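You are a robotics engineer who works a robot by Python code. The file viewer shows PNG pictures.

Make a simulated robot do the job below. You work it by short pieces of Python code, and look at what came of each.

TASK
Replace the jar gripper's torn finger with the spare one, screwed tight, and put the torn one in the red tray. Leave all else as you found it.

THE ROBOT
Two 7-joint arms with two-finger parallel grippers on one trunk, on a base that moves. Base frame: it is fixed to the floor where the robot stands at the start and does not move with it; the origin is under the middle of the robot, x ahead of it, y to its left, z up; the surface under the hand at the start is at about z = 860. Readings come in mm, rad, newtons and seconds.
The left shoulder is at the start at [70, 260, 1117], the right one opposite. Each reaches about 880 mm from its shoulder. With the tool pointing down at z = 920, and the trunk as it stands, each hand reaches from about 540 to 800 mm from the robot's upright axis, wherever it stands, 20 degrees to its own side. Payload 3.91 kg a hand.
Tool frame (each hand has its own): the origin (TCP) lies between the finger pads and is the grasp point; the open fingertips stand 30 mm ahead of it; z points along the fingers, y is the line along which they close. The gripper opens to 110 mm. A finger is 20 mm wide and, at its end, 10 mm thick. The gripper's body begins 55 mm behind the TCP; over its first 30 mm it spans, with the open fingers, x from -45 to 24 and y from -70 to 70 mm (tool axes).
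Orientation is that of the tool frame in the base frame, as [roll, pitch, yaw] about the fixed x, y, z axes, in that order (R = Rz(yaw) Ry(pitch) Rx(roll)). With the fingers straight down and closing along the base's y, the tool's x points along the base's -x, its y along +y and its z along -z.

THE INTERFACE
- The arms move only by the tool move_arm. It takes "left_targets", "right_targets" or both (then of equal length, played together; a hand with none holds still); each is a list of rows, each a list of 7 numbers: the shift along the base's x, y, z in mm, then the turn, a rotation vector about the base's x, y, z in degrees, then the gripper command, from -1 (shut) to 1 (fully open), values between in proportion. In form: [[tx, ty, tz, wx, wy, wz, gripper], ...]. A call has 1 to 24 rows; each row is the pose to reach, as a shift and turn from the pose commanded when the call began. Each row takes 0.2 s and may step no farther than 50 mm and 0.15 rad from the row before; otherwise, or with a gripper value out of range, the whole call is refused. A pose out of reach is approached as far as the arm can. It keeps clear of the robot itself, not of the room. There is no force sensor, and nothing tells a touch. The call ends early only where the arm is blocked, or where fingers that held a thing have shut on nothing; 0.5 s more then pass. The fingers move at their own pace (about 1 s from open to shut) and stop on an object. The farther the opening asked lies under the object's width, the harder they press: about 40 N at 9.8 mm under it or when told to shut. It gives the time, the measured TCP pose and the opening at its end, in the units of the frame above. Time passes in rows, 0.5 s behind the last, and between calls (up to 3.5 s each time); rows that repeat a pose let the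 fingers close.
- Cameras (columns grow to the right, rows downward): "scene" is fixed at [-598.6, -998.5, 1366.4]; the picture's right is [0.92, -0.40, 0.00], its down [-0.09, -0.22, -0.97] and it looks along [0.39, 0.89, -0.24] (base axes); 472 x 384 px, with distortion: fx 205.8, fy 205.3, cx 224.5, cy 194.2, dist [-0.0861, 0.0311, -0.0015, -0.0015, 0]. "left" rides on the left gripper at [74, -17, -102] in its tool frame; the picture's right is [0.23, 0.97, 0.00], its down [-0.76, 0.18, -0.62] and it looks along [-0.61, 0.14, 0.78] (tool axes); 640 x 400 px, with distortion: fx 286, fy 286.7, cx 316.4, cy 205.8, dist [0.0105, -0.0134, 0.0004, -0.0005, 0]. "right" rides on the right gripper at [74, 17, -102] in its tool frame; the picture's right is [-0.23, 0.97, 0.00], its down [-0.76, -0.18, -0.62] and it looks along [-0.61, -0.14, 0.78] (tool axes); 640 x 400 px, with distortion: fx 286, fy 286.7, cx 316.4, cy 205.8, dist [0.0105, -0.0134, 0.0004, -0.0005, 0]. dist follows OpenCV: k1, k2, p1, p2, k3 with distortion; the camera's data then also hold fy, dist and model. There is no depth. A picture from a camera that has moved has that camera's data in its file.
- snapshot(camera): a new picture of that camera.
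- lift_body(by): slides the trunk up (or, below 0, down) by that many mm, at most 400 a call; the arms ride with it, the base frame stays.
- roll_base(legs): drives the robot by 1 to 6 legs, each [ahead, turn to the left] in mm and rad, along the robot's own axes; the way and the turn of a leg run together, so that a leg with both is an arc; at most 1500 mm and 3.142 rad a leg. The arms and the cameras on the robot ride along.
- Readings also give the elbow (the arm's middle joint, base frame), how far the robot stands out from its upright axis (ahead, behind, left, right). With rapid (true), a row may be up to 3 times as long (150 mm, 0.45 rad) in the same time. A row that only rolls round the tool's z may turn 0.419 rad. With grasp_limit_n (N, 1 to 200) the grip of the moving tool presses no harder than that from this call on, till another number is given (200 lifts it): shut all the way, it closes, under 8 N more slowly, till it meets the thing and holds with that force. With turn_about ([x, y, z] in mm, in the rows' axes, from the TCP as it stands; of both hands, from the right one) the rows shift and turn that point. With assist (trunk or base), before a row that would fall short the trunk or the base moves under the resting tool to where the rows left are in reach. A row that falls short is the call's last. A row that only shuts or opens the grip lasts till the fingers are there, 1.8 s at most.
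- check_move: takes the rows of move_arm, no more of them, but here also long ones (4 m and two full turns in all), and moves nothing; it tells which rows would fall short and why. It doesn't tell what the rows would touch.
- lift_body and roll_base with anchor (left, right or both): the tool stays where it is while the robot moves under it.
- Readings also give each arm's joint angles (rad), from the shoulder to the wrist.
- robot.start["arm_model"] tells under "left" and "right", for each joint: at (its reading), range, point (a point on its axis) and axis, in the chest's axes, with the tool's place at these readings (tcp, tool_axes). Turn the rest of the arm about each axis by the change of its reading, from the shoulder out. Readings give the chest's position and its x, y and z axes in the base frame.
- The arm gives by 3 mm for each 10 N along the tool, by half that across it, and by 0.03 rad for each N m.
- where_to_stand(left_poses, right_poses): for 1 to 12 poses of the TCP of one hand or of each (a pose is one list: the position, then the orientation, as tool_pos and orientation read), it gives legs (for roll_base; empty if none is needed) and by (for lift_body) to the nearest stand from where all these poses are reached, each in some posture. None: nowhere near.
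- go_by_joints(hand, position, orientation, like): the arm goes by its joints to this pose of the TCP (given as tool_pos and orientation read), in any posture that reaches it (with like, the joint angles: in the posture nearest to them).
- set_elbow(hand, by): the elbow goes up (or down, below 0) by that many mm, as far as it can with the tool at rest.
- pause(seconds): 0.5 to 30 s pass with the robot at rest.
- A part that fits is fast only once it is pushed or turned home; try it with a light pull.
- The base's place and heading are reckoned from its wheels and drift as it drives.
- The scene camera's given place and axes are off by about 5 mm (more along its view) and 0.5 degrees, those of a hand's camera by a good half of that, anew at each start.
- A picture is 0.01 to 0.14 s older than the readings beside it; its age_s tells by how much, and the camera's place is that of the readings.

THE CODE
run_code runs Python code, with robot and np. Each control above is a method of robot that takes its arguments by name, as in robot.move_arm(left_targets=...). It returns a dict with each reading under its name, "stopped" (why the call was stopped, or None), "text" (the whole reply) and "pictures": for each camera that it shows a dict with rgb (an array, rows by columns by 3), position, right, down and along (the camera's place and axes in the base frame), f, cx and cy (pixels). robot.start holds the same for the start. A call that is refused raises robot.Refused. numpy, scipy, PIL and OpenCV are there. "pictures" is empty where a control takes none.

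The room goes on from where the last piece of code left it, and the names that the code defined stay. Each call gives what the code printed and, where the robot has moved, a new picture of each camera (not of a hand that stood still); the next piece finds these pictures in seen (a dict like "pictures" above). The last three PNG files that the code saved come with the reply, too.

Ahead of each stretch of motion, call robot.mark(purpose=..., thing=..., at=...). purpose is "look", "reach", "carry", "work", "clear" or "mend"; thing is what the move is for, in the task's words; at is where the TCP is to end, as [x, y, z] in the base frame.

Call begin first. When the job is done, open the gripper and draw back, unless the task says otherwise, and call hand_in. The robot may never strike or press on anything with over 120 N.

Request:
begin()

```text
The code runs in /workdir/runs/start0.
time_s: 0.0
left_tool_pos: [577.0, 104.5, 1185.0]
left_orientation: [-3.141, -0.001, -3.14]
left_opening: 109.9
left_joint angles: [2.417, -0.169, -2.48, 0.923, -1.459, 1.255, 2.302]
left_elbow: [332.3, 177.2, 1377.3]
right_tool_pos: [432.6, -319.1, 1171.1]
right_orientation: [3.141, 0.001, 3.139]
right_opening: 110.0
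right_joint angles: [-0.387, 2.56, 0.827, 1.869, -1.389, 0.885, 2.567]
right_elbow: [213.6, -449.6, 1414.3]
trunk travel left (down, up): [-627.0, 313.0]
robot x, y, heading: [-0.5, -3.8, -0.007]
stands out: [631.0, 284.0, 326.0, 530.0]
chest position: [0.5, -0.4, 1117.5]
chest axes: [[1.0, 0.0, -0.0002], [0.0, 1.0, 0.0001], [0.0002, -0.0001, 1.0]]
at 0 s; pictures: scene, right, left
```

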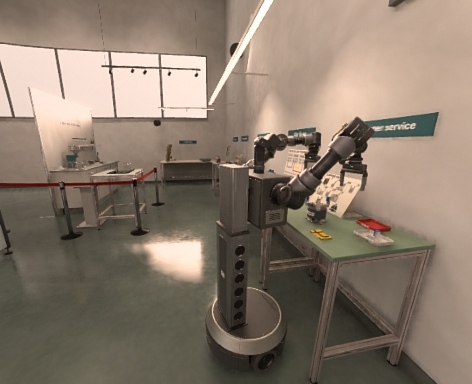

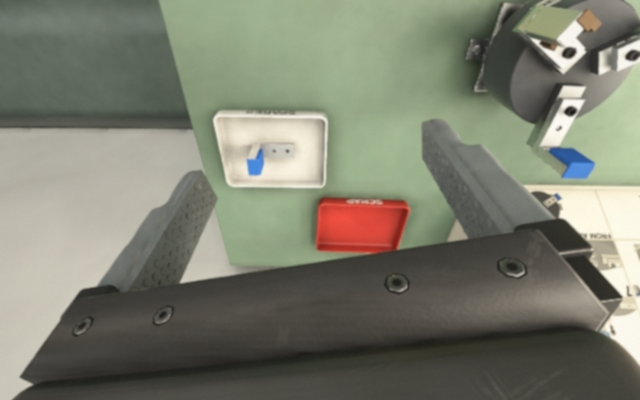

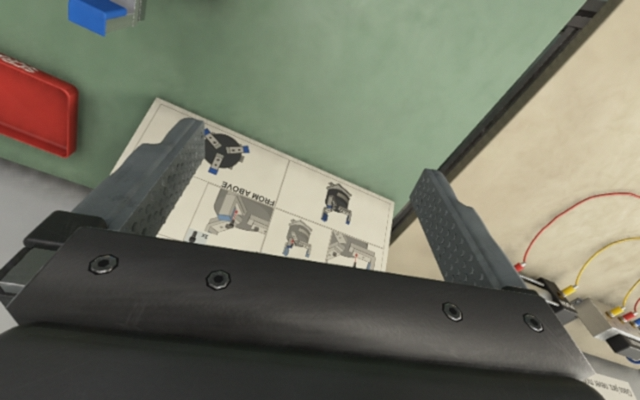

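```python
from PIL import Image
import cv2, json
s=robot.start
print(s.keys())
print(s['text'])
for k,p in s['pictures'].items():
    print(k,{a:(b if a!='rgb' else b.shape) for a,b in p.items()})
print(s['arm_model'])
def save(img,name,scale=1,box=None):
    im=Image.fromarray(np.asarray(img).astype(np.uint8))
    if box: im=im.crop(box)
    im=im.resize((int(im.width*scale),int(im.height*scale)),Image.LANCZOS)
    im.save(name)
save(s['pictures']['scene']['rgb'],'a.png',6,(260,110,460,280))
save(s['pictures']['right']['rgb'],'b.png',5,(440,0,640,220))
save(s['pictures']['left']['rgb'],'c.png',4,(100,80,420,290))
```

```text
dict_keys(['stopped', 'text', 'time_s', 'left_tool_pos', 'left_orientation', 'left_opening', 'left_joint angles', 'left_elbow', 'right_tool_pos', 'right_orientation', 'right_opening', 'right_joint angles', 'right_elbow', 'trunk travel left (down, up)', 'robot x, y, heading', 'stands out', 'chest position', 'chest axes', 'pictures', 'arm_model'])
time_s: 0.0
left_tool_pos: [577.0, 104.5, 1185.0]
left_orientation: [-3.141, -0.001, -3.14]
left_opening: 109.9
left_joint angles: [2.417, -0.169, -2.48, 0.923, -1.459, 1.255, 2.302]
left_elbow: [332.3, 177.2, 1377.3]
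right_tool_pos: [432.6, -319.1, 1171.1]
right_orientation: [3.141, 0.001, 3.139]
right_opening: 110.0
right_joint angles: [-0.387, 2.56, 0.827, 1.869, -1.389, 0.885, 2.567]
right_elbow: [213.6, -449.6, 1414.3]
trunk travel left (down, up): [-627.0, 313.0]
robot x, y, heading: [-0.5, -3.8, -0.007]
stands out: [631.0, 284.0, 326.0, 530.0]
chest position: [0.5, -0.4, 1117.5]
chest axes: [[1.0, 0.0, -0.0002], [0.0, 1.0, 0.0001], [0.0002, -0.0001, 1.0]]
scene {'position': array([-598.6, -998.5, 1366.4]), 'right': array([ 0.918 , -0.3966,  0.    ]), 'down': array([-0.0942, -0.2181, -0.9714]), 'along': array([ 0.3852,  0.8917, -0.2376]), 'f': 205.8, 'cx': 224.5, 'cy': 194.2, 'fy': 205.3, 'dist': array([-0.0861,  0.0311, -0.0015, -0.0015,  0.    ]), 'model': 'radial', 'age_s': 0.102, 'rgb': (384, 472, 3)}
right {'position': array([ 358.7, -302.5, 1273.8]), 'right': array([ 0.2275,  0.9738, -0.0024]), 'down': array([ 0.7624, -0.1766,  0.6225]), 'along': array([ 0.6057, -0.1434, -0.7827]), 'f': 286.0, 'cx': 316.4, 'cy': 205.8, 'fy': 286.7, 'dist': array([ 0.0105, -0.0134,  0.0004, -0.0005,  0.    ]), 'model': 'radial', 'age_s': 0.089, 'rgb': (400, 640, 3)}
left {'position': array([ 504.1,   85.7, 1287.9]), 'right': array([-0.2248,  0.9745, -0.0012]), 'down': array([0.7616, 0.1764, 0.6236]), 'along': array([ 0.6078,  0.1393, -0.7818]), 'f': 286.0, 'cx': 316.4, 'cy': 205.8, 'fy': 286.7, 'dist': array([ 0.0105, -0.0134,  0.0004, -0.0005,  0.    ]), 'model': 'radial', 'age_s': 0.081, 'rgb': (400, 640, 3)}
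{'left': {'at': [2.41693, -0.16895, -2.47976, 0.9238, -1.45997, 1.25559, 2.30122], 'range': [[-1.15192, 2.96706], [-0.40143, 2.56563], [-2.56563, 2.56563], [0.03491, 2.51327], [-1.46608, 1.46608], [-2.00713, 2.00713], [-3.00197, 3.00197]], 'point': [[69.8, 187.9, 0.1], [69.8, 260.3, 0.0], [144.0, 241.2, 83.8], [333.2, 177.9, 260.8], [527.7, 49.4, 282.4], [576.9, 104.3, 258.4], [576.9, 104.2, 203.4]], 'axis': [[0.0, -1.0, 0.0001], [-0.7488, 0.0001, 0.6627], [-0.6533, 0.1681, -0.7382], [0.5482, 0.7775, -0.3081], [-0.2064, -0.2311, -0.9508], [-0.7448, 0.6672, -0.0005], [-0.0004, 0.0003, 1.0]], 'slides': [False, False, False, False, False, False, False], 'tcp': [577.0, 104.2, 68.4], 'tool_axes': [[-1.0, 0.0001, -0.0004], [0.0001, 1.0, -0.0003], [0.0004, -0.0003, -1.0]]}, 'right': {'at': [-0.38781, 2.56005, 0.82711, 1.86942, -1.38876, 0.88541, 2.56738], 'range': [[-1.15192, 2.96706], [-0.40143, 2.56563], [-2.56563, 2.56563], [0.03491, 2.51327], [-1.46608, 1.46608], [-2.00713, 2.00713], [-3.00197, 3.00197]], 'point': [[69.8, -187.6, 0.1], [69.8, -260.0, 0.1], [105.7, -322.3, 87.9], [213.5, -448.8, 296.5], [381.3, -285.5, 294.0], [431.7, -318.1, 244.9], [431.7, -318.1, 189.9]], 'axis': [[0.0, -1.0, 0.0001], [-0.9258, 0.0001, 0.378], [0.3159, -0.5493, 0.7737], [-0.5408, 0.5658, 0.6224], [0.5313, -0.344, 0.7742], [0.5434, 0.8394, 0.0001], [0.0002, 0.0, -1.0]], 'slides': [False, False, False, False, False, False, False], 'tcp': [431.8, -318.1, 54.9], 'tool_axes': [[-1.0, 0.0004, -0.0002], [0.0004, 1.0, 0.0], [0.0002, 0.0, -1.0]]}}
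at 0 s; pictures: a.png, b.png, c.png
```

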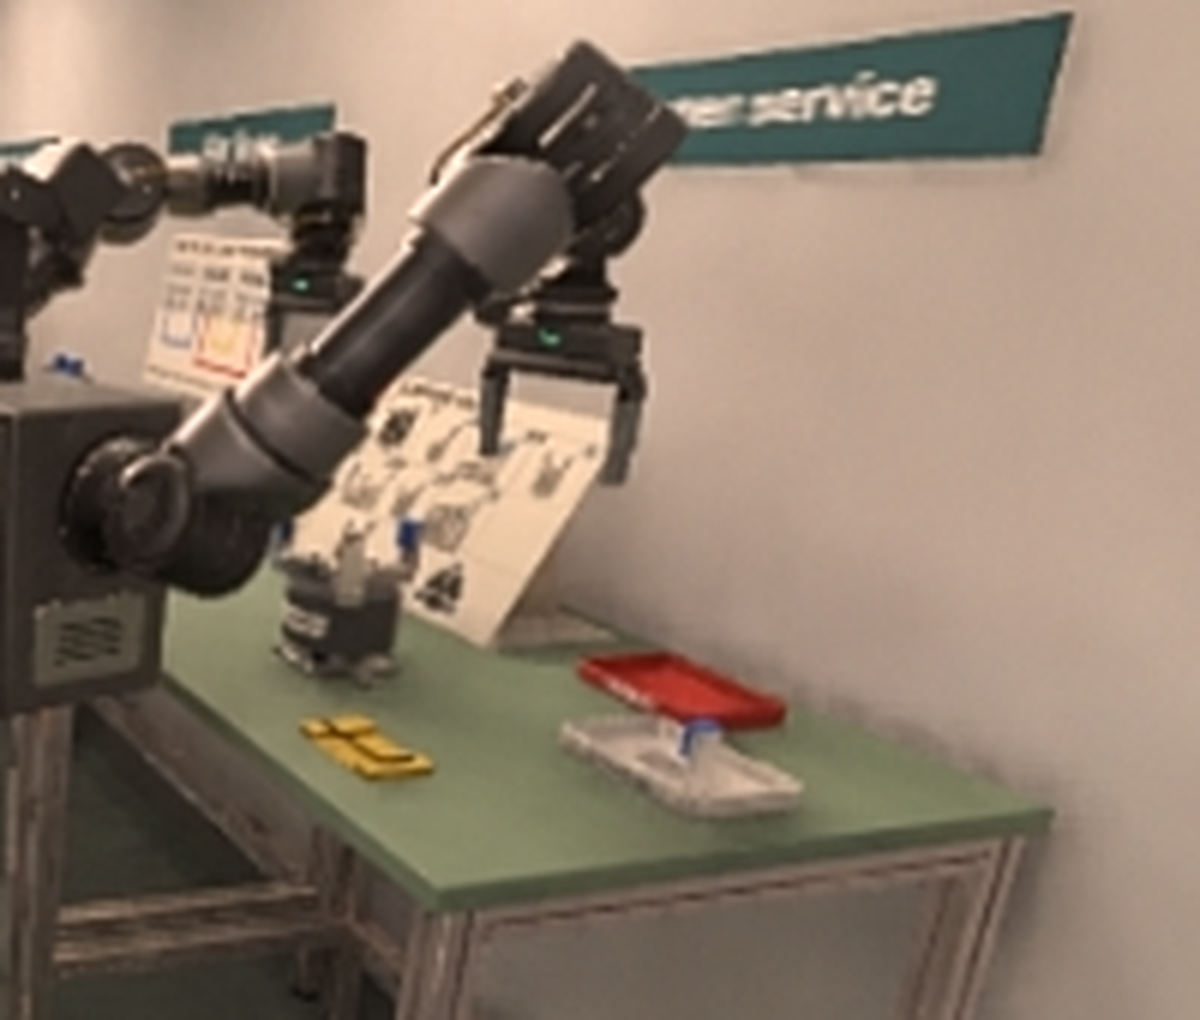

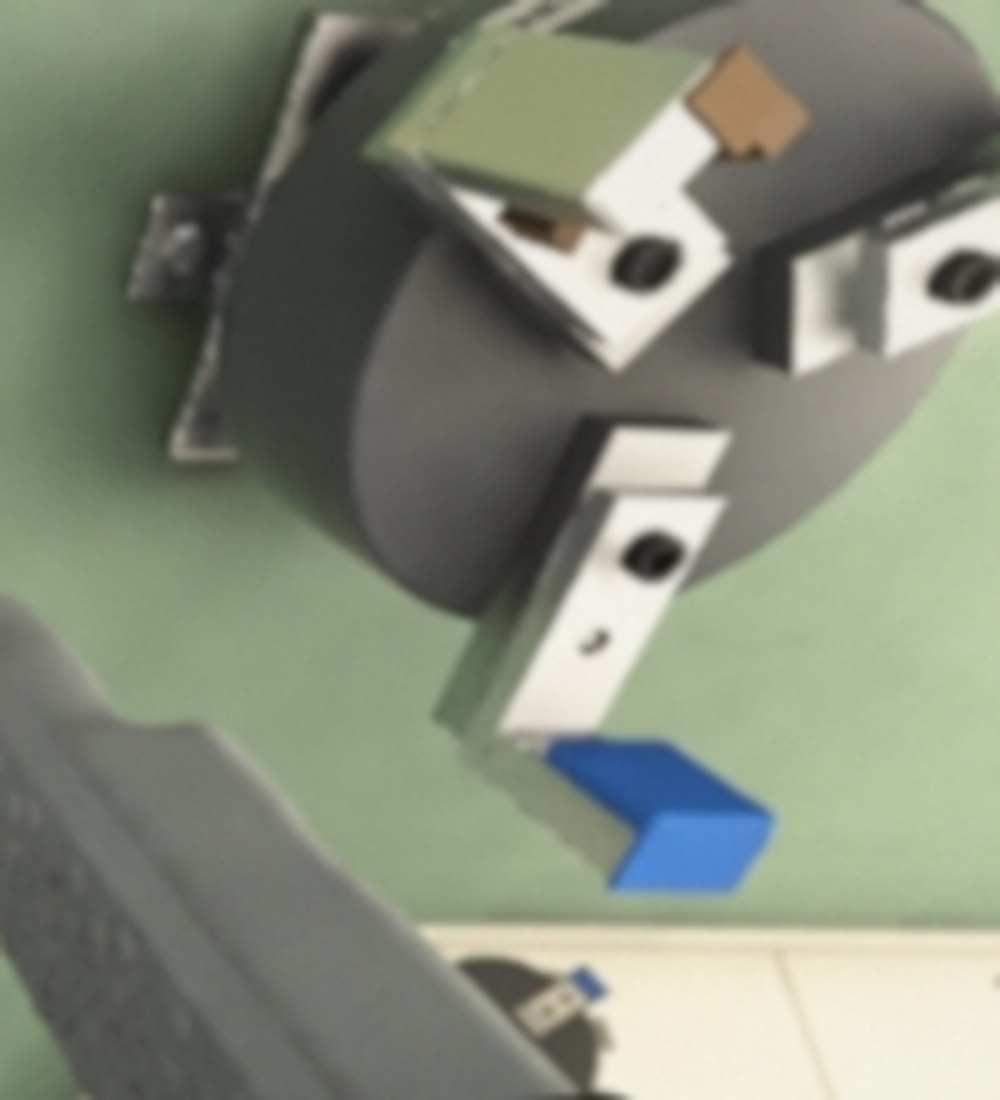

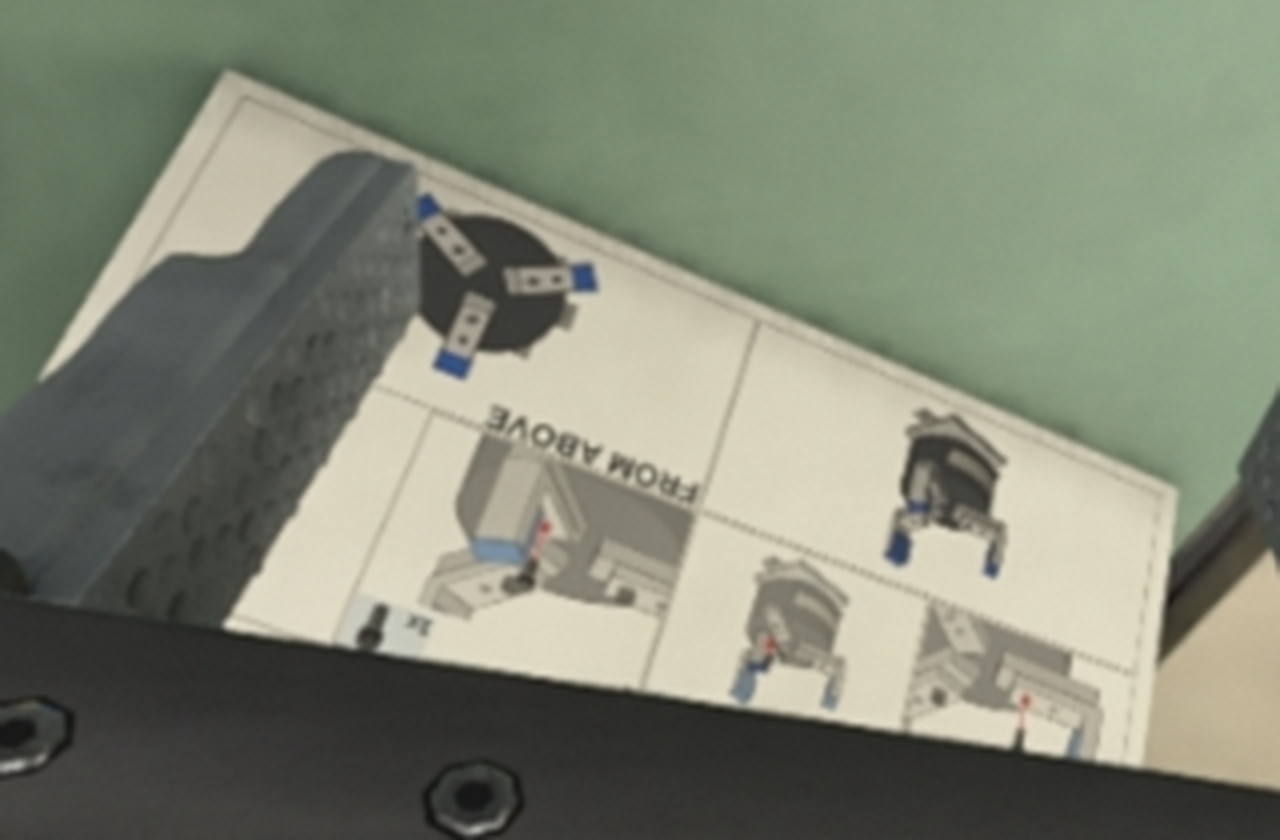

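```python
from scipy.spatial.transform import Rotation as Rot
from scipy.optimize import least_squares
np.set_printoptions(precision=3,suppress=True,linewidth=160)
def Kof(p): return np.array([[p['f'],0,p['cx']],[0,p.get('fy',p['f']),p['cy']],[0,0,1.]])
def Rof(p): return np.array([p['right'],p['down'],p['along']],float)
def ray(p,uv):
    n=cv2.undistortPoints(np.array([[uv]],float),Kof(p),np.array(p['dist'],float))[0,0]
    d=Rof(p).T@np.array([n[0],n[1],1.]); return np.array(p['position'],float),d/np.linalg.norm(d)
def onz(p,uv,z):
    o,d=ray(p,uv); return o+d*(z-o[2])/d[2]
def proj(p,X):
    X=np.atleast_2d(np.array(X,float)); c=(X-p['position'])@Rof(p).T
    uv,_=cv2.projectPoints(c,np.zeros(3),np.zeros(3),Kof(p),np.array(p['dist'],float)); return uv[:,0]
def tri(obs):
    A=np.zeros((3,3));b=np.zeros(3)
    for p,uv in obs:
        o,d=ray(p,uv);M=np.eye(3)-np.outer(d,d);A+=M;b+=M@o
    X=np.linalg.solve(A,b)
    return X,[np.round(proj(p,X)[0]-uv,2) for p,uv in obs]
P0=s['pictures']
sc,r0,l0=P0['scene'],P0['right'],P0['left']
def S(u,v): return (260+u/6-.5,110+v/6-.5)
def Rr(u,v): return (440+u/5-.5,v/5-.5)
print('blue tip',tri([(sc,S(410,522)),(r0,Rr(695,850)),(l0,(88,15))]))
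print('spare tip',tri([(sc,S(705,725)),(r0,(255,167))]))
for n,uv in dict(y1=(302,722),y2=(365,715),y3=(433,765),y4=(370,780),k0=(318,722),k1=(385,760),k2=(415,755),tbl=(438,890),tbl2=(1050,810),base=(340,675),sheet=(490,645)).items(): print(n,onz(sc,S(*uv),865))
for n,uv in dict(w1=(215,112),w2=(327,113),w3=(326,187),w4=(228,187),r1=(319,199),r2=(409,201),r3=(400,250),r4=(316,250),h1=(274,151),h2=(287,151)).items(): print(n,onz(r0,uv,875))
for z in (940,960,980):
  print(z,[onz(r0,Rr(*uv),z) for uv in [(645,265),(655,555),(965,278)]])
print(onz(l0,(157,98),860),onz(l0,(394,201),860))
save(sc['rgb'],'a.png',14,(295,185,345,245))
```

```text
blue tip (array([ 562.252,  -77.04 , 1028.588]), [array([0.99, 0.27]), array([ 6.47, -1.28]), array([ 1.71, -2.73])])
spare tip (array([ 536.731, -430.618,  929.772]), [array([ 0.54, -0.16]), array([ 1.01, -1.67])])
y1 [ 327.388 -159.705  865.   ]
y2 [ 400.459 -174.444  865.   ]
y3 [ 364.098 -288.238  865.   ]
y4 [ 284.546 -284.979  865.   ]
k0 [ 342.266 -166.718  865.   ]
k1 [ 331.643 -260.577  865.   ]
k2 [ 366.985 -265.232  865.   ]
tbl [ 180.304 -444.786  865.   ]
tbl2 [ 785.028 -590.731  865.   ]
base [465.291 -80.656 865.   ]
sheet [708.985 -86.808 865.   ]
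w1 [ 470.485 -476.652  875.   ]
w2 [ 507.613 -322.821  875.   ]
w3 [ 631.477 -350.499  875.   ]
w4 [ 594.033 -512.099  875.   ]
r1 [ 653.584 -367.688  875.   ]
r2 [ 693.514 -214.739  875.   ]
r3 [ 816.682 -236.448  875.   ]
r4 [ 778.465 -402.358  875.   ]
h1 [ 547.347 -414.854  875.   ]
h2 [ 551.883 -395.274  875.   ]
940 [array([477.105, -59.466, 940.   ]), array([545.047, -39.021, 940.   ]), array([493.971,  10.025, 940.   ])]
960 [array([470.01 , -74.027, 960.   ]), array([533.882, -54.808, 960.   ]), array([485.866,  -8.701, 960.   ])]
980 [array([462.916, -88.589, 980.   ]), array([522.717, -70.594, 980.   ]), array([477.761, -27.426, 980.   ])]
[ 692.469 -111.81   860.   ] [792.427 302.019 860.   ]
at 0 s; pictures: a.png
```

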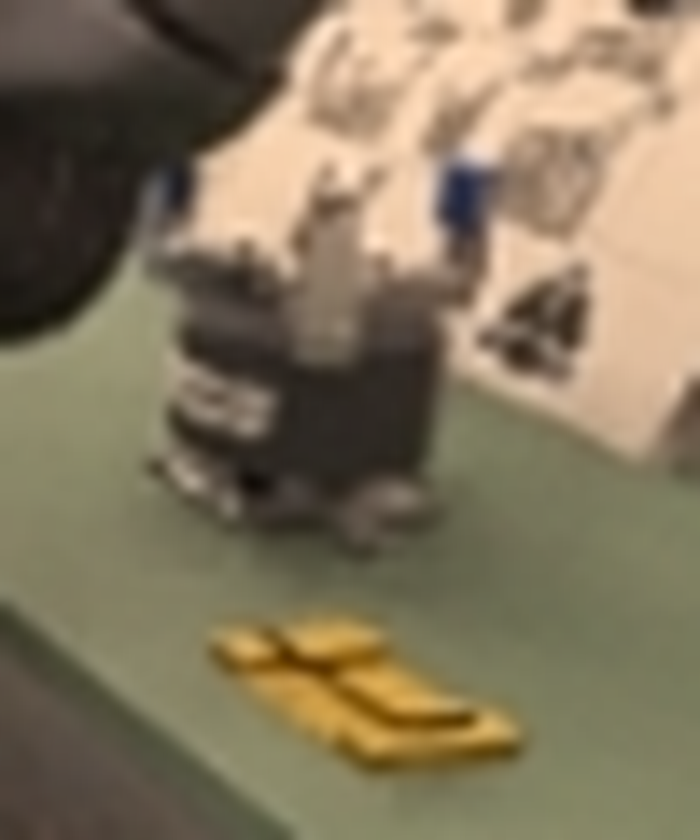

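```python
AM=s['arm_model']
def fk(hand,q,chest=np.array([0.5,-0.4,1117.5]),full=False):
    m=AM[hand];R=np.eye(3);t=np.zeros(3);pts=[]
    for i in range(7):
        a=np.array(m['axis'][i]);a=a/np.linalg.norm(a);p=np.array(m['point'][i])
        pts.append(R@p+t+chest)
        Ri=Rot.from_rotvec(a*(q[i]-m['at'][i])).as_matrix()
        t=R@(p-Ri@p)+t;R=R@Ri
    P=R@np.array(m['tcp'])+t+chest;Rt=R@np.array(m['tool_axes']).T
    return (P,Rt,np.array(pts)) if full else (P,Rt)
print(fk('right',s['right_joint angles'],full=True))
D=[np.pi,0,np.pi]
for ps in ([[340,-220,900]+D],[[340,-220,900]+D,[465,-85,1050]+D,[545,-420,920]+D,[720,-305,920]+D],[[465,-85,1050]+D,[545,-420,920]+D,[720,-305,920]+D]):
    print(robot.where_to_stand(right_poses=ps))
print([m for m in dir(robot) if not m.startswith('_')])
```

```text
(array([ 432.384, -318.623, 1172.752]), array([[-1.   ,  0.001,  0.001],
       [ 0.001,  1.   , -0.   ],
       [-0.001, -0.   , -1.   ]]), array([[  70.3  , -188.   , 1117.6  ],
       [  70.3  , -260.4  , 1117.6  ],
       [ 106.128, -322.705, 1205.426],
       [ 213.758, -449.218, 1414.105],
       [ 381.62 , -285.979, 1411.81 ],
       [ 432.047, -318.601, 1362.752],
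       [ 432.115, -318.608, 1307.752]]))
{'stopped': None, 'text': 'legs: []\nby: -200.0', 'legs': [], 'by': -200.0, 'pictures': {}}
{'stopped': None, 'text': 'legs: [[0.0, -0.464], [167.7, 0.0], [0.0, 0.726]]\nby: 300.0', 'legs': [[0.0, -0.464], [167.7, 0.0], [0.0, 0.726]], 'by': 300.0, 'pictures': {}}
{'stopped': None, 'text': 'legs: [[150.0, 0.0]]\nby: 0.0', 'legs': [[150.0, 0.0]], 'by': 0.0, 'pictures': {}}
['Refused', 'start']
at 0 s; pictures: scene
```

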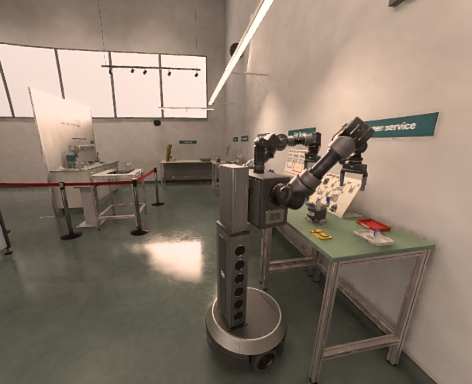

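```python
def rodr(a,th):
    K=np.array([[0,-a[2],a[1]],[a[2],0,-a[0]],[-a[1],a[0],0]]);return np.eye(3)+np.sin(th)*K+(1-np.cos(th))*K@K
_M={h:dict(ax=[np.array(a)/np.linalg.norm(a) for a in AM[h]['axis']],pt=np.array(AM[h]['point']),at=np.array(AM[h]['at']),rg=np.array(AM[h]['range']),tcp=np.array(AM[h]['tcp']),ta=np.array(AM[h]['tool_axes']).T) for h in AM}
def fk(hand,q,chest=np.array([0.5,-0.4,1117.5]),full=False):
    m=_M[hand];R=np.eye(3);t=np.zeros(3);pts=[]
    for i in range(7):
        p=m['pt'][i];pts.append(R@p+t+chest)
        Ri=rodr(m['ax'][i],q[i]-m['at'][i]);t=R@(p-Ri@p)+t;R=R@Ri
    P=R@m['tcp']+t+chest;Rt=R@m['ta']
    return (P,Rt,np.array(pts)) if full else (P,Rt)
RD=np.diag([-1.,1,-1])
def Rz(d): return Rot.from_euler('z',d,degrees=True).as_matrix()
def Ry(d): return Rot.from_euler('y',d,degrees=True).as_matrix()
def Rx(d): return Rot.from_euler('x',d,degrees=True).as_matrix()
def ik(hand,P,R,q0,chest=np.array([0.5,-0.4,1117.5]),free7=False):
    rg=_M[hand]['rg'].copy();rg[:,0]+=.02;rg[:,1]-=.02
    if free7: rg[6]=[-9,9]
    q0=np.clip(q0,rg[:,0]+1e-4,rg[:,1]-1e-4)
    def f(q):
        p,r=fk(hand,q,chest);return np.r_[(p-P),200*Rot.from_matrix(r@R.T).as_rotvec(),0.3*(q-q0)]
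    r=least_squares(f,q0,bounds=(rg[:,0],rg[:,1]),max_nfev=60)
    return r.x,np.linalg.norm(r.fun[:6])
qr=np.array(s['right_joint angles']);ql=np.array(s['left_joint angles'])
for bx in (0,-120):
 for dz in (-200,-100,0,100,250):
  ch=np.array([bx,0,1117.5+dz]);print('base',bx,'dz',dz)
  for n,P in dict(key=(340,-220,900),screw=(465,-85,1010),hi=(465,-85,1120),spare=(545,-420,920),red=(710,-305,920)).items():
    q,e=ik('right',np.array(P),RD,qr,ch,True);print('  ',n,round(e,1),q,fk('right',q,ch,True)[2][3].round())
```

```text
base 0 dz -200
   key 0.0 [-0.458  2.546  1.116  2.377 -1.047  0.776  3.35 ] [ 227. -449. 1206.]
   screw 99.6 [-0.739  2.546  1.515  1.937 -1.217  0.715  3.187] [ 294. -447. 1161.]
   hi 126.3 [-0.555  2.546  1.467  1.783 -1.189  0.856  3.139] [ 247. -447. 1197.]
   spare 7.0 [-0.665  2.546  0.703  1.385 -1.446  0.736  2.091] [ 289. -456. 1158.]
   red 93.9 [-1.065  2.546  1.389  1.176 -1.446  0.296  2.191] [ 361. -447. 1073.]
base 0 dz -100
   key 7.5 [-0.769  2.546  1.157  2.493 -1.076  0.47   3.444] [ 307. -449. 1246.]
   screw 86.1 [-0.94   2.546  1.541  2.055 -1.225  0.542  3.224] [ 337. -447. 1212.]
   hi 101.6 [-0.72   2.546  1.511  1.924 -1.216  0.73   3.183] [ 289. -447. 1265.]
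   spare 0.0 [-0.76   2.497  0.61   1.563 -1.178  0.621  2.305] [ 304. -473. 1227.]
   red 77.6 [-1.132  2.546  1.211  1.253 -1.267  0.326  2.27 ] [ 373. -448. 1148.]
base 0 dz 0
   key 15.1 [-1.132  2.546  1.173  2.493 -1.17   0.154  3.42 ] [ 373. -449. 1247.]
   screw 81.2 [-1.132  2.546  1.497  2.13  -1.192  0.339  3.222] [ 370. -447. 1256.]
   hi 87.0 [-0.919  2.546  1.539  2.045 -1.224  0.561  3.222] [ 333. -447. 1317.]
   spare 0.0 [-0.945  2.436  0.631  1.629 -1.045  0.434  2.388] [ 328. -491. 1273.]
   red 80.6 [-1.132  2.546  0.894  1.384 -0.908  0.353  2.433] [ 374. -452. 1239.]
base 0 dz 100
   key 40.1 [-1.132  2.546  0.672  2.465 -0.738 -0.209  3.164] [ 373. -456. 1333.]
   screw 92.1 [-1.132  2.546  1.17   2.182 -0.913  0.153  3.18 ] [ 373. -449. 1347.]
   hi 81.2 [-1.132  2.546  1.528  2.123 -1.217  0.356  3.222] [ 370. -447. 1357.]
   spare 0.0 [-1.132  2.462  0.551  1.606 -0.83   0.314  2.44 ] [ 357. -485. 1323.]
   red 108.1 [-1.132  2.546  0.622  1.512 -0.566  0.274  2.56 ] [ 373. -457. 1332.]
base 0 dz 250
   key 139.5 [-1.132  2.546  0.223  2.337 -0.243 -0.247  2.778] [ 370. -467. 1475.]
   screw 148.8 [-1.132  2.546  0.717  2.203 -0.493 -0.059  2.992] [ 374. -456. 1484.]
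   hi 102.4 [-1.132  2.546  1.037  2.193 -0.793  0.082  3.139] [ 374. -450. 1493.]
   spare 92.7 [-1.132  2.546  0.096  1.764 -0.212  0.098  2.583] [ 368. -470. 1474.]
   red 193.5 [-1.132  2.546  0.364  1.658 -0.273  0.116  2.619] [ 371. -463. 1477.]
base -120 dz -200
   key 15.0 [-0.814  2.546  1.33   1.972 -1.446  0.632  2.931] [ 195. -448. 1139.]
   screw 135.8 [-0.881  2.546  1.5    1.712 -1.208  0.529  2.93 ] [ 206. -447. 1126.]
   hi 163.9 [-0.712  2.546  1.463  1.61  -1.164  0.649  2.929] [ 168. -447. 1166.]
   spare 58.1 [-0.909  2.546  0.995  1.05  -1.446  0.513  1.964] [ 219. -451. 1106.]
   red 158.4 [-1.132  2.546  1.344  1.064 -1.14   0.23   2.139] [ 252. -447. 1052.]
base -120 dz -100
   key 3.8 [-1.07   2.546  1.385  2.066 -1.446  0.407  3.031] [ 242. -447. 1171.]
   screw 118.6 [-1.06   2.546  1.523  1.786 -1.22   0.391  2.927] [ 239. -447. 1178.]
   hi 138.0 [-0.865  2.546  1.497  1.704 -1.206  0.542  2.93 ] [ 203. -447. 1230.]
   spare 34.9 [-1.108  2.546  1.085  1.012 -1.446  0.412  1.95 ] [ 250. -450. 1151.]
   red 148.3 [-1.132  2.546  1.054  1.163 -0.894  0.327  2.286] [ 253. -450. 1143.]
base -120 dz 0
   key 12.5 [-1.132  2.546  1.099  2.125 -1.153  0.187  3.059] [ 253. -450. 1245.]
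   screw 111.0 [-1.132  2.546  1.36   1.855 -1.069  0.282  2.942] [ 251. -447. 1252.]
   hi 120.0 [-1.041  2.546  1.521  1.78  -1.219  0.406  2.928] [ 236. -447. 1283.]
   spare 31.4 [-1.132  2.546  0.768  1.187 -1.056  0.5    2.185] [ 254. -455. 1236.]
   red 156.5 [-1.132  2.546  0.8    1.277 -0.633  0.328  2.43 ] [ 254. -454. 1236.]
base -120 dz 100
   key 47.4 [-1.132  2.546  0.711  2.136 -0.726 -0.004  2.956] [ 254. -456. 1334.]
   screw 122.1 [-1.132  2.546  1.083  1.922 -0.805  0.174  2.946] [ 253. -450. 1344.]
   hi 111.0 [-1.132  2.546  1.387  1.847 -1.094  0.291  2.94 ] [ 251. -447. 1353.]
   spare 56.1 [-1.132  2.546  0.448  1.38  -0.581  0.416  2.439] [ 252. -461. 1329.]
   red 186.1 [-1.132  2.546  0.603  1.392 -0.428  0.258  2.527] [ 253. -458. 1332.]
base -120 dz 250
   key 146.9 [-1.132  2.546  0.325  2.125 -0.285 -0.111  2.765] [ 251. -464. 1477.]
   screw 178.5 [-1.132  2.546  0.723  1.991 -0.454  0.023  2.876] [ 254. -455. 1485.]
   hi 132.5 [-1.132  2.546  0.977  1.944 -0.699  0.128  2.934] [ 254. -451. 1491.]
   spare 148.0 [-1.132  2.546  0.184  1.591 -0.223  0.172  2.563] [ 249. -468. 1475.]
   red 265.1 [-1.132  2.546  0.404  1.532 -0.244  0.137  2.586] [ 252. -462. 1478.]
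at 0 s; pictures: none, as the robot has not moved
```

```python
import time
def fkj(hand,q,chest):
    m=_M[hand];R=np.eye(3);t=np.zeros(3);pts=np.zeros((7,3));ax=np.zeros((7,3))
    for i in range(7):
        p=m['pt'][i];pts[i]=R@p+t;ax[i]=R@m['ax'][i]
        Ri=rodr(m['ax'][i],q[i]-m['at'][i]);t=R@(p-Ri@p)+t;R=R@Ri
    P=R@m['tcp']+t
    J=np.vstack([np.cross(ax,P-pts).T,200*ax.T])
    return P+chest,R@m['ta'],J
def rv(R):
    return cv2.Rodrigues(R)[0][:,0]
def ik(hand,P,R,q0,chest=np.array([0.5,-0.4,1117.5]),free7=False,mg=0.02,it=60):
    rg=_M[hand]['rg'].copy();rg[:,0]+=mg;rg[:,1]-=mg
    if free7: rg[6]=[-9,9]
    q=np.clip(q0,rg[:,0],rg[:,1])
    for k in range(it):
        p,r,J=fkj(hand,q,chest);e=np.r_[P-p,200*rv(R@r.T)];n=np.linalg.norm(e)
        if n<0.05: break
        free=np.ones(7,bool)
        for _ in range(4):
            Jf=J*free;dq=Jf.T@np.linalg.solve(Jf@Jf.T+(10+n*5)*np.eye(6),e)
            bad=((q<=rg[:,0]+1e-9)&(dq<0))|((q>=rg[:,1]-1e-9)&(dq>0))
            if not bad.any(): break
            free&=~bad
        m=np.abs(dq).max()
        if m>0.5: dq*=0.5/m
        q=np.clip(q+dq,rg[:,0],rg[:,1])
    return q,n
rng=np.random.default_rng(0)
def margin(h,q): rg=_M[h]['rg'];return np.minimum(q-rg[:,0],rg[:,1]-q)[:6].min()
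def multi(h,P,R,ch,n=40,free7=True):
    rg=_M[h]['rg'];out=[]
    for k in range(n):
        q,e=ik(h,np.array(P,float),R,rng.uniform(rg[:,0],rg[:,1]),ch,free7)
        if e<0.5: q[6]=(q[6]+np.pi)%(2*np.pi)-np.pi;out.append(q)
    out.sort(key=lambda q:-margin(h,q));res=[]
    for q in out:
        if all(np.abs(q-r)[:6].max()>1.0 for r in res): res.append(q)
    return res
t=time.time()
for h in ('right','left'):
 for dz in (-100,0,150,300):
  ch=np.array([0,0,1117.5+dz]);print(h,'dz',dz)
  for n,P in dict(key=(340,-220,900),screw=(465,-85,1010),hi=(465,-85,1120),spare=(545,-420,920),red=(710,-305,920)).items():
    for q in multi(h,P,RD,ch,25): print('  ',n,round(margin(h,q),2),q,fk(h,q,ch,True)[2][3].round())
print(time.time()-t)
```

```text
right dz -100
   screw 0.19 [ 2.383  0.192 -1.895  1.75  -1.273  0.756  3.113] [ 336. -303. 1285.]
   hi 0.06 [ 2.612  0.063 -2.056  1.444 -1.408  1.072  2.77 ] [ 274. -256. 1338.]
   spare 0.12 [ 2.347  0.673 -2.447  1.547 -1.258  0.588  2.274] [ 306. -480. 1217.]
   spare 0.1 [-0.805  2.461  0.719  1.542 -1.281  0.577  2.266] [ 307. -482. 1214.]
   spare 0.06 [ 2.086 -0.179  1.87   1.515  1.403  0.517 -2.873] [ 403. -222. 1196.]
   red 0.04 [ 1.64  -0.02  -0.356  0.094  1.149 -1.963 -1.125] [ 445. -242. 1073.]
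   red 0.03 [ 1.655  0.165  0.309  0.065 -1.142 -1.926  0.978] [ 438. -332. 1079.]
right dz 0
   screw 0.45 [ 2.286  0.176 -2.055  1.912 -1.012  0.553 -2.992] [ 364. -299. 1354.]
   hi 0.18 [ 2.402  0.186 -1.898  1.729 -1.284  0.781  3.091] [ 331. -301. 1390.]
   spare 0.22 [ 1.946 -0.184  1.975  1.597  1.229  0.36  -2.971] [ 425. -219. 1245.]
   spare 0.18 [ 2.062  0.792 -2.216  1.586 -1.284  0.334  2.302] [ 328. -512. 1235.]
   spare 0.12 [-1.036  2.371  0.837  1.599 -1.218  0.365  2.325] [ 328. -507. 1246.]
   red 0.07 [ 1.409  0.002 -0.347  0.29   1.25  -1.932 -1.173] [ 448. -250. 1086.]
   red 0.05 [ 1.397  0.129  0.394  0.314 -1.245 -1.958  1.023] [ 443. -320. 1081.]
right dz 150
   key 0.15 [ 1.618  0.499 -2.157  2.367 -1.126 -0.36  -2.939] [ 415. -419. 1267.]
   screw 0.43 [ 1.93   0.157 -2.078  1.921 -1.036  0.188 -2.99 ] [ 429. -293. 1386.]
   hi 0.26 [ 2.09   0.213 -1.895  1.92  -1.201  0.407 -3.013] [ 401. -312. 1446.]
   spare 0.39 [ 1.714  0.792 -2.171  1.5   -1.08   0.134  2.281] [ 353. -511. 1291.]
   spare 0.23 [ 1.604 -0.176  1.95   1.474  1.202  0.068 -2.876] [ 448. -222. 1269.]
   red 0.41 [ 1.133  0.145  0.082  0.444 -0.874 -1.588  0.707] [ 422. -317. 1137.]
   red 0.39 [ 1.132 -0.016 -0.03   0.456  0.865 -1.597 -0.838] [ 425. -253. 1135.]
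right dz 300
   key 0.39 [ 1.235  0.506 -2.171  1.973 -0.944 -0.554  2.949] [ 388. -421. 1288.]
   key 0.17 [-0.175 -0.054 -0.026  2.003 -0.221 -1.836  0.229] [  35. -239. 1040.]
   key 0.13 [-0.023  0.306 -0.645  1.979  0.858 -1.876 -0.163] [  86. -356. 1051.]
   screw 0.23 [ 1.681  0.045 -2.332  1.741 -0.808 -0.007 -3.063] [ 449. -255. 1438.]
   hi 0.25 [ 1.965  0.057 -2.314  1.907 -0.781  0.163 -2.949] [ 428. -259. 1544.]
   spare 0.42 [ 1.212  0.716 -1.786  1.129 -1.05  -0.058  1.999] [ 353. -486. 1304.]
   spare 0.3 [ 1.282 -0.103  1.951  1.118  1.082 -0.087 -2.62 ] [ 430. -250. 1299.]
   spare 0.27 [ 0.43   0.152  0.194  1.277  0.335 -1.738 -0.571] [ 253. -323. 1091.]
   spare 0.05 [ 0.613  0.145  0.028  0.966  1.42  -1.674 -1.525] [ 310. -315. 1129.]
left dz -100
   screw 0.14 [ 2.42  -0.266 -1.983  1.319 -1.127  0.949 -3.084] [ 315.  134. 1278.]
   screw 0.03 [ 2.672 -0.369 -2.5    1.461 -0.029  1.092 -2.44 ] [ 249.  106. 1315.]
   hi 0.06 [ 2.711 -0.338 -2.363  1.183 -0.489  1.404 -2.793] [ 236.  114. 1326.]
left dz 0
   screw 0.02 [ 2.042 -0.22  -1.684  1.376 -1.446  0.493 -3.111] [ 394.  148. 1279.]
   hi 0.02 [ 2.692 -0.379 -2.541  1.444  0.068  1.118 -2.383] [ 243.  104. 1417.]
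left dz 150
   screw 0.05 [ 2.051 -0.349 -2.257  1.541 -0.718  0.472 -2.774] [ 387.  109. 1411.]
   hi 0.17 [ 2.06  -0.227 -1.849  1.462 -1.228  0.515 -3.   ] [ 393.  146. 1430.]
left dz 300
   screw 0.15 [ 1.372 -0.256 -1.822  1.176 -1.313 -0.102  3.014] [ 420.  135. 1339.]
   screw 0.03 [ 0.523 -0.302 -0.88   1.358  0.589 -1.98   0.348] [ 264.  125. 1121.]
   hi 0.13 [ 1.645 -0.235 -1.806  1.381 -1.336  0.118 -3.091] [ 430.  143. 1437.]
11.619611024856567
at 0 s; pictures: none, as the robot has not moved
```

```python
robot.mark(purpose="reach",thing="hex key",at=[433,-319,1371])
r=robot.lift_body(by=200);print(r['text'])
def snap(c): return robot.snapshot(camera=c)['pictures'][c]
r1=snap('right');l1=snap('left')
save(l1['rgb'][::-1,::-1],'a.png',4,(180,100,500,340))
save(r1['rgb'][::-1,::-1],'b.png',3,(0,140,440,400))
```

```text
time_s: 3.0
left_tool_pos: [579.0, 103.3, 1384.2]
left_orientation: [-3.141, -0.002, -3.14]
left_opening: 109.9
left_joint angles: [2.416, -0.168, -2.477, 0.925, -1.461, 1.251, 2.302]
left_elbow: [334.0, 179.3, 1578.2]
right_tool_pos: [432.7, -318.9, 1370.2]
right_orientation: [3.141, -0.001, 3.139]
right_opening: 110.0
right_joint angles: [-0.389, 2.559, 0.831, 1.868, -1.393, 0.885, 2.566]
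right_elbow: [214.2, -447.2, 1612.6]
trunk travel left (down, up): [-827.0, 113.0]
robot x, y, heading: [-0.5, -3.8, -0.007]
stands out: [632.0, 284.0, 325.0, 530.0]
chest position: [1.7, -0.2, 1316.9]
chest axes: [[1.0, 0.0, -0.0005], [0.0, 1.0, 0.0002], [0.0005, -0.0002, 1.0]]
at 3 s; pictures: scene, right, left, a.png, b.png
```

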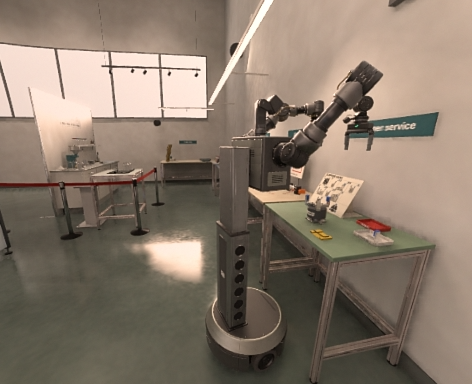

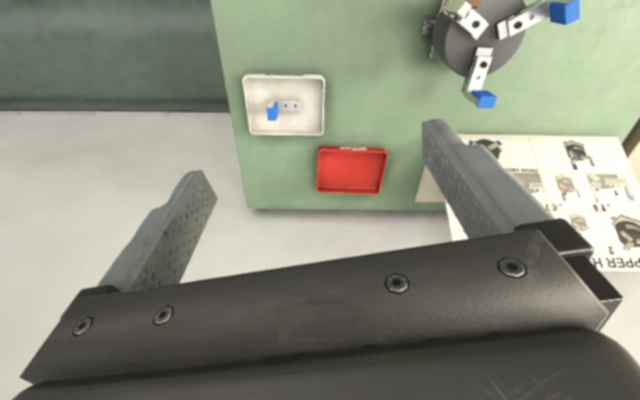

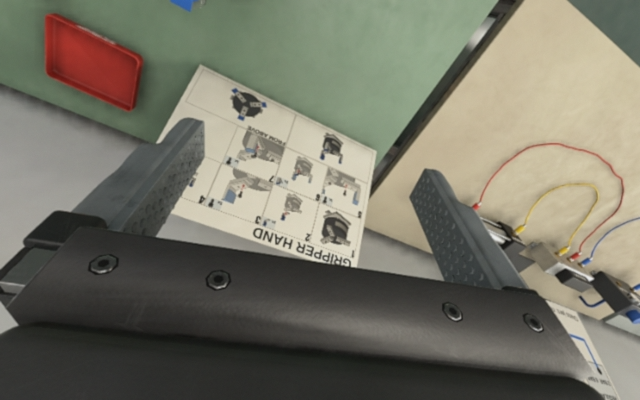

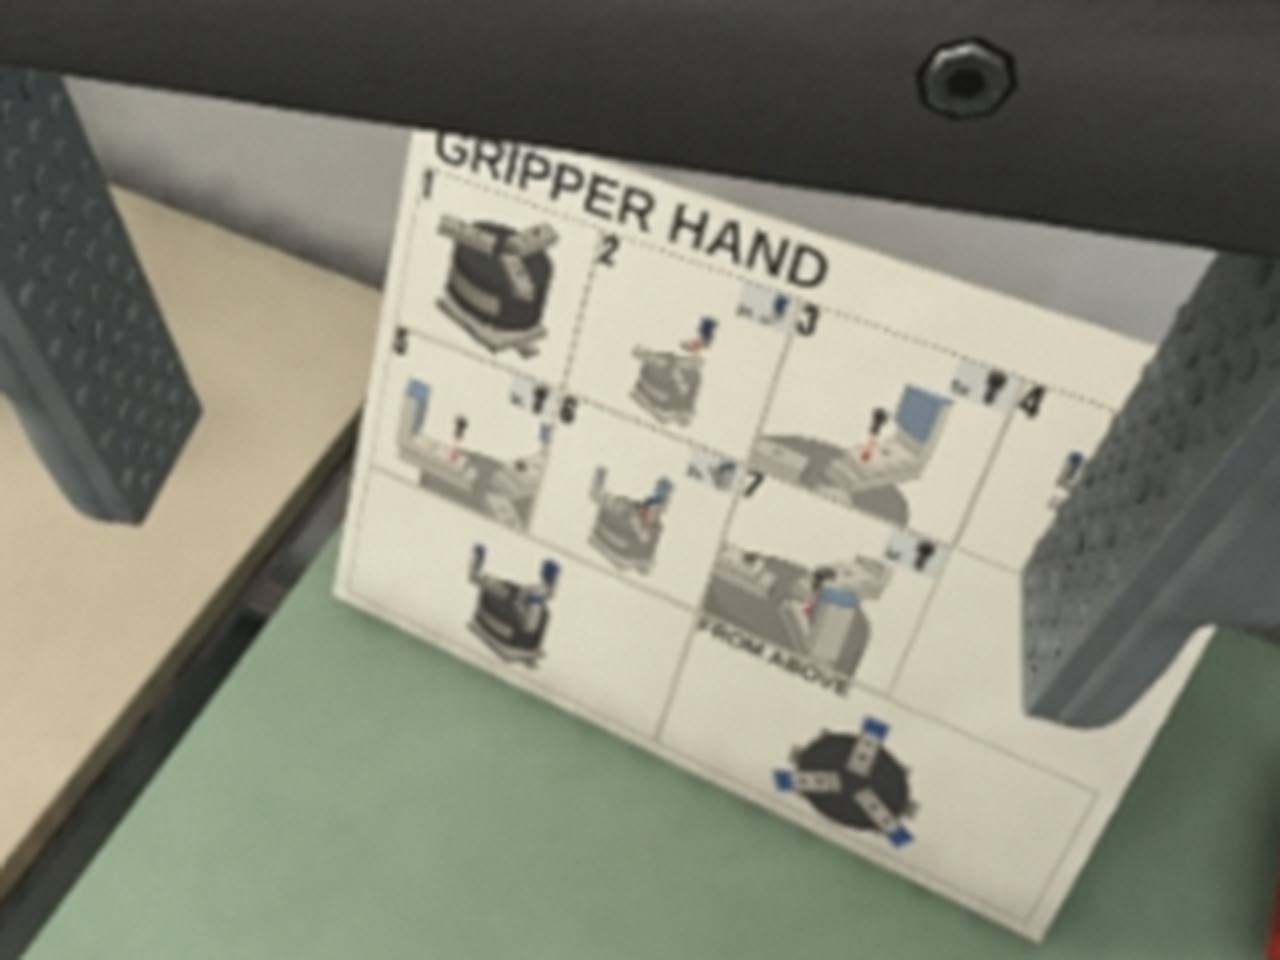

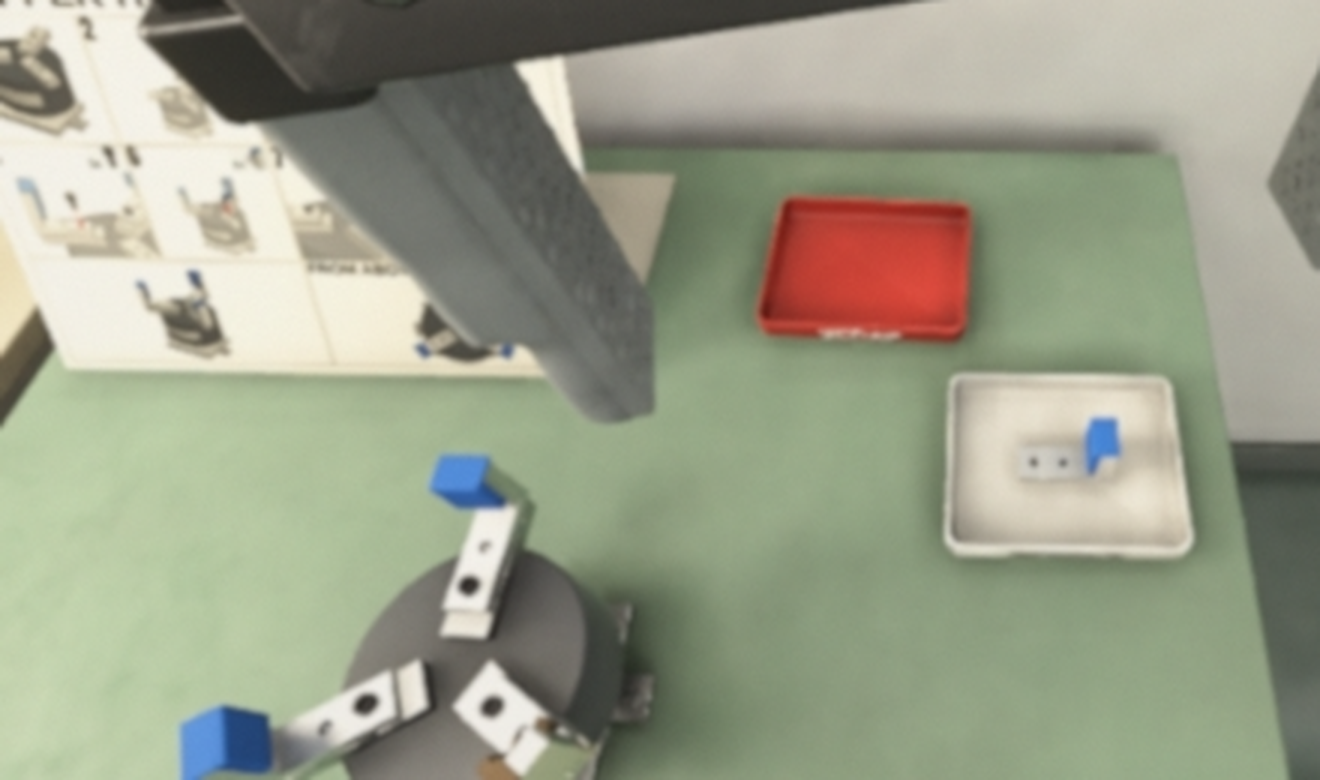

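```python
def R1(u,v): return (639-(u/3-.5),399-(140+v/3-.5))
for n,a,b in [('screwT',(645,265),(491,706)),('screwF',(655,555),(468,584)),('screwL',(965,278),(365,704)),('pinF',(592,640),(485,546)),('blueF',(692,850),(462,476)),('cornerT',(617,370),(491,660)),('cornerT2',(730,258),(453,706)),('cF',(725,498),(443,609))]:
    print(n,tri([(r0,Rr(*a)),(r1,R1(*b))]))
print(tri([(r0,(287,151)),(r1,R1(1033,462))]),tri([(r0,(274,151)),(r1,R1(1063,462))]))
ch=np.array(r['chest position'])
for P in [(420,-220,1170),(400,-220,1050),(340,-220,900)]:
  for q in multi('right',P,Rz(180)@RD,ch,25): print(P,round(margin('right',q),2),q,fk('right',q,ch,True)[2][3].round())
save(seen['scene']['rgb'],'a.png',12,(295,185,365,250))
```

```text
screwT (array([467.269, -80.537, 968.704]), [array([-0.3 ,  0.42]), array([ 0.12, -0.28])])
screwF (array([528.751, -62.835, 969.842]), [array([-0.37,  0.35]), array([ 0.18, -0.27])])
screwL (array([481.172, -20.409, 972.357]), [array([-0.29,  0.36]), array([ 0.11, -0.25])])
pinF (array([548.498, -68.213, 966.484]), [array([-0.16,  0.12]), array([ 0.07, -0.11])])
blueF (array([ 566.224,  -79.161, 1023.722]), [array([ 0.07, -0.09]), array([-0.06,  0.05])])
cornerT (array([490.506, -74.496, 960.138]), [array([-0.47,  0.58]), array([ 0.22, -0.41])])
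cornerT2 (array([473.293, -57.074, 958.881]), [array([-0.56,  0.8 ]), array([ 0.25, -0.55])])
cF (array([519.248, -50.854, 968.711]), [array([-0.29,  0.29]), array([ 0.13, -0.22])])
(array([ 554.664, -394.568,  870.996]), [array([1.17, 0.23]), array([-0.87, -0.22])]) (array([ 549.909, -414.661,  871.226]), [array([0.94, 0.25]), array([-0.69, -0.23])])
(420, -220, 1170) 0.12 [ 2.083  0.604 -1.821  2.255 -1.341  0.354  0.068] [ 361. -451. 1471.]
(420, -220, 1170) 0.02 [-1.021  2.546  1.264  2.256 -1.294  0.357  0.069] [ 358. -448. 1481.]
(400, -220, 1050) 0.1 [ 1.738  0.601 -1.817  2.312 -1.366  0.001  0.124] [ 397. -449. 1365.]
(340, -220, 900) 0.26 [ 1.49   0.498 -2.185  2.257 -1.08  -0.454  0.096] [ 414. -419. 1272.]
at 3 s; pictures: a.png
```

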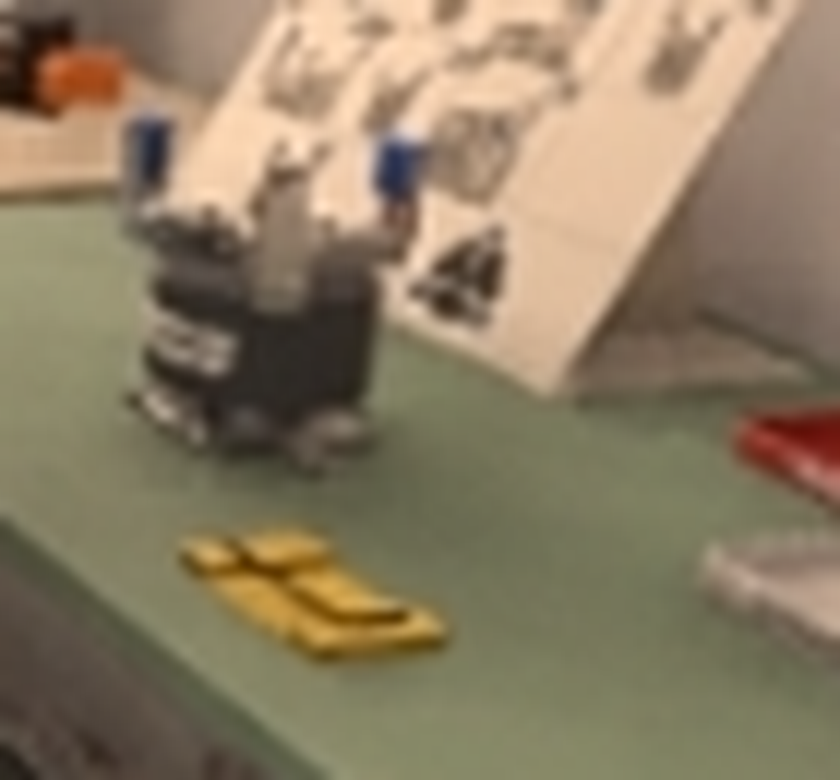

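```python
Pt=np.array([450,-200,1130.]);R180=Rz(180)@RD
q,e=ik('right',Pt,R180,np.array([2.0,0.5,-2.0,2.2,-1.1,0.3,0.07]),ch);print(q,e)
robot.mark(purpose="reach",thing="hex key",at=Pt.tolist())
try:
    r=robot.go_by_joints(hand='right',position=Pt.tolist(),orientation=[np.pi,0,0],like=q.tolist());print(r['text'])
except robot.Refused as ex: print('refused',ex)
```

```text
[ 2.078  0.495 -2.022  2.137 -1.17   0.271  0.025] 0.025571459411480868
refused it found no way there; nothing moved
at 3 s; pictures: scene
```

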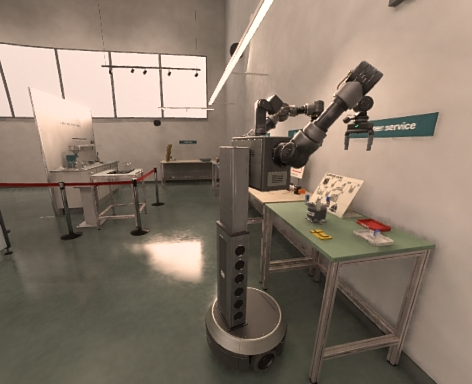

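```python
qr=np.array(r['right_joint angles']);ql=np.array(r['left_joint angles'])
def dev(h,q0,q1,ch):
    ps=np.array([fk(h,q0+(q1-q0)*t,ch)[0] for t in np.linspace(0,1,30)]);a,b=ps[0],ps[-1]
    t=np.clip((ps-a)@(b-a)/((b-a)@(b-a)),0,1);d=np.linalg.norm(ps-a-t[:,None]*(b-a),axis=1)
    return round(d.max()),round(min(a[2],b[2])-ps[:,2].min())
for P in [(450,-200,1130),(450,-350,1130),(420,-420,1130),(400,-450,1150),(450,-450,1130),(400,-500,1150),(380,-400,1100),(350,-350,1100),(350,-550,1150)]:
    q,e=ik('right',np.array(P,float),R180,np.array([2.0,0.9,-2.0,2.2,-1.1,0.3,0.07]),ch);print(P,q,round(e,1),dev('right',qr,q,ch))
qB={'right':np.array([1.9,0.2,-2.1,1.9,-1.0,0.2,0]),'left':np.array([1.9,0.,-2.1,1.7,-1.0,0.2,0])}
def best(h,P,R,ch,q0=None,free7=True):
    out=(-1,None)
    for mg in (0.02,0.08,0.15,0.22,0.3,0.4):
        q,e=ik(h,np.array(P,float),R,qB[h] if q0 is None else q0,ch,free7,mg,40)
        if e>0.5:
            if out[1] is None: out=(-round(e),q)
            break
        out=(mg,q);q0=q
    return out
for th,d,dz in [(0,0,200),(-10,0,200),(-10,60,200),(-13,60,200),(-13,0,200),(-10,60,120)]:
    c=np.array([0,0,1117.5+dz]);o=[]
    for h,n,P in [('right','key',(340,-220,895)),('right','scr',(467,-80,990)),('right','fing',(440,-108,1020)),('right','spare',(545,-430,920)),('right','red',(690,-290,930)),('left','scr',(467,-80,1070)),('left','scr',(467,-80,990)),('left','key',(340,-220,895))]:
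        Pl=Rz(-th)@np.array(P,float)-[d,0,0];o.append((h[0],n,best(h,Pl,RD,c)[0]))
    print(th,d,dz,o)
```

```text
(450, -200, 1130) [ 2.051  0.506 -1.979  2.136 -1.21   0.266  0.021] 0.0 (242, 10)
(450, -350, 1130) [ 2.123  0.872 -2.093  2.106 -1.323  0.254 -0.397] 0.0 (235, 25)
(420, -420, 1130) [ 2.199  1.072 -2.143  2.125 -1.414  0.239 -0.583] 0.0 (215, 25)
(400, -450, 1150) [ 2.381  1.137 -2.281  2.138 -1.443  0.288 -0.667] 0.0 (199, 31)
(450, -450, 1130) [ 2.185  1.059 -2.174  1.946 -1.416  0.247 -0.754] 0.0 (218, 32)
(400, -500, 1150) [ 2.539  1.171 -2.504  2.019 -1.421  0.292 -0.866] 0.0 (189, 40)
(380, -400, 1100) [ 2.147  1.108 -2.144  2.312 -1.37   0.15  -0.424] 0.0 (214, 14)
(350, -350, 1100) [ 2.238  0.959 -2.283  2.493 -1.198  0.112 -0.149] 0.0 (211, 13)
(350, -550, 1150) [ 2.557  1.27  -2.546  1.978 -1.446  0.24  -0.98 ] 48.9 (196, 31)
0 0 200 [('r', 'key', 0.22), ('r', 'scr', 0.4), ('r', 'fing', 0.4), ('r', 'spare', 0.4), ('r', 'red', 0.22), ('l', 'scr', 0.15), ('l', 'scr', 0.15), ('l', 'key', -47)]
-10 0 200 [('r', 'key', 0.4), ('r', 'scr', 0.15), ('r', 'fing', 0.3), ('r', 'spare', 0.4), ('r', 'red', -39), ('l', 'scr', 0.22), ('l', 'scr', 0.22), ('l', 'key', -10)]
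-10 60 200 [('r', 'key', 0.22), ('r', 'scr', 0.3), ('r', 'fing', 0.4), ('r', 'spare', 0.4), ('r', 'red', 0.3), ('l', 'scr', 0.3), ('l', 'scr', 0.3), ('l', 'key', -15)]
-13 60 200 [('r', 'key', 0.22), ('r', 'scr', 0.22), ('r', 'fing', 0.3), ('r', 'spare', 0.4), ('r', 'red', 0.15), ('l', 'scr', 0.4), ('l', 'scr', 0.3), ('l', 'key', -4)]
-13 0 200 [('r', 'key', 0.4), ('r', 'scr', 0.08), ('r', 'fing', 0.3), ('r', 'spare', 0.4), ('r', 'red', -48), ('l', 'scr', 0.3), ('l', 'scr', 0.3), ('l', 'key', 0.02)]
-10 60 120 [('r', 'key', 0.02), ('r', 'scr', 0.3), ('r', 'fing', 0.4), ('r', 'spare', 0.3), ('r', 'red', 0.3), ('l', 'scr', 0.3), ('l', 'scr', 0.3), ('l', 'key', -19)]
at 3 s; pictures: none, as the robot has not moved
```

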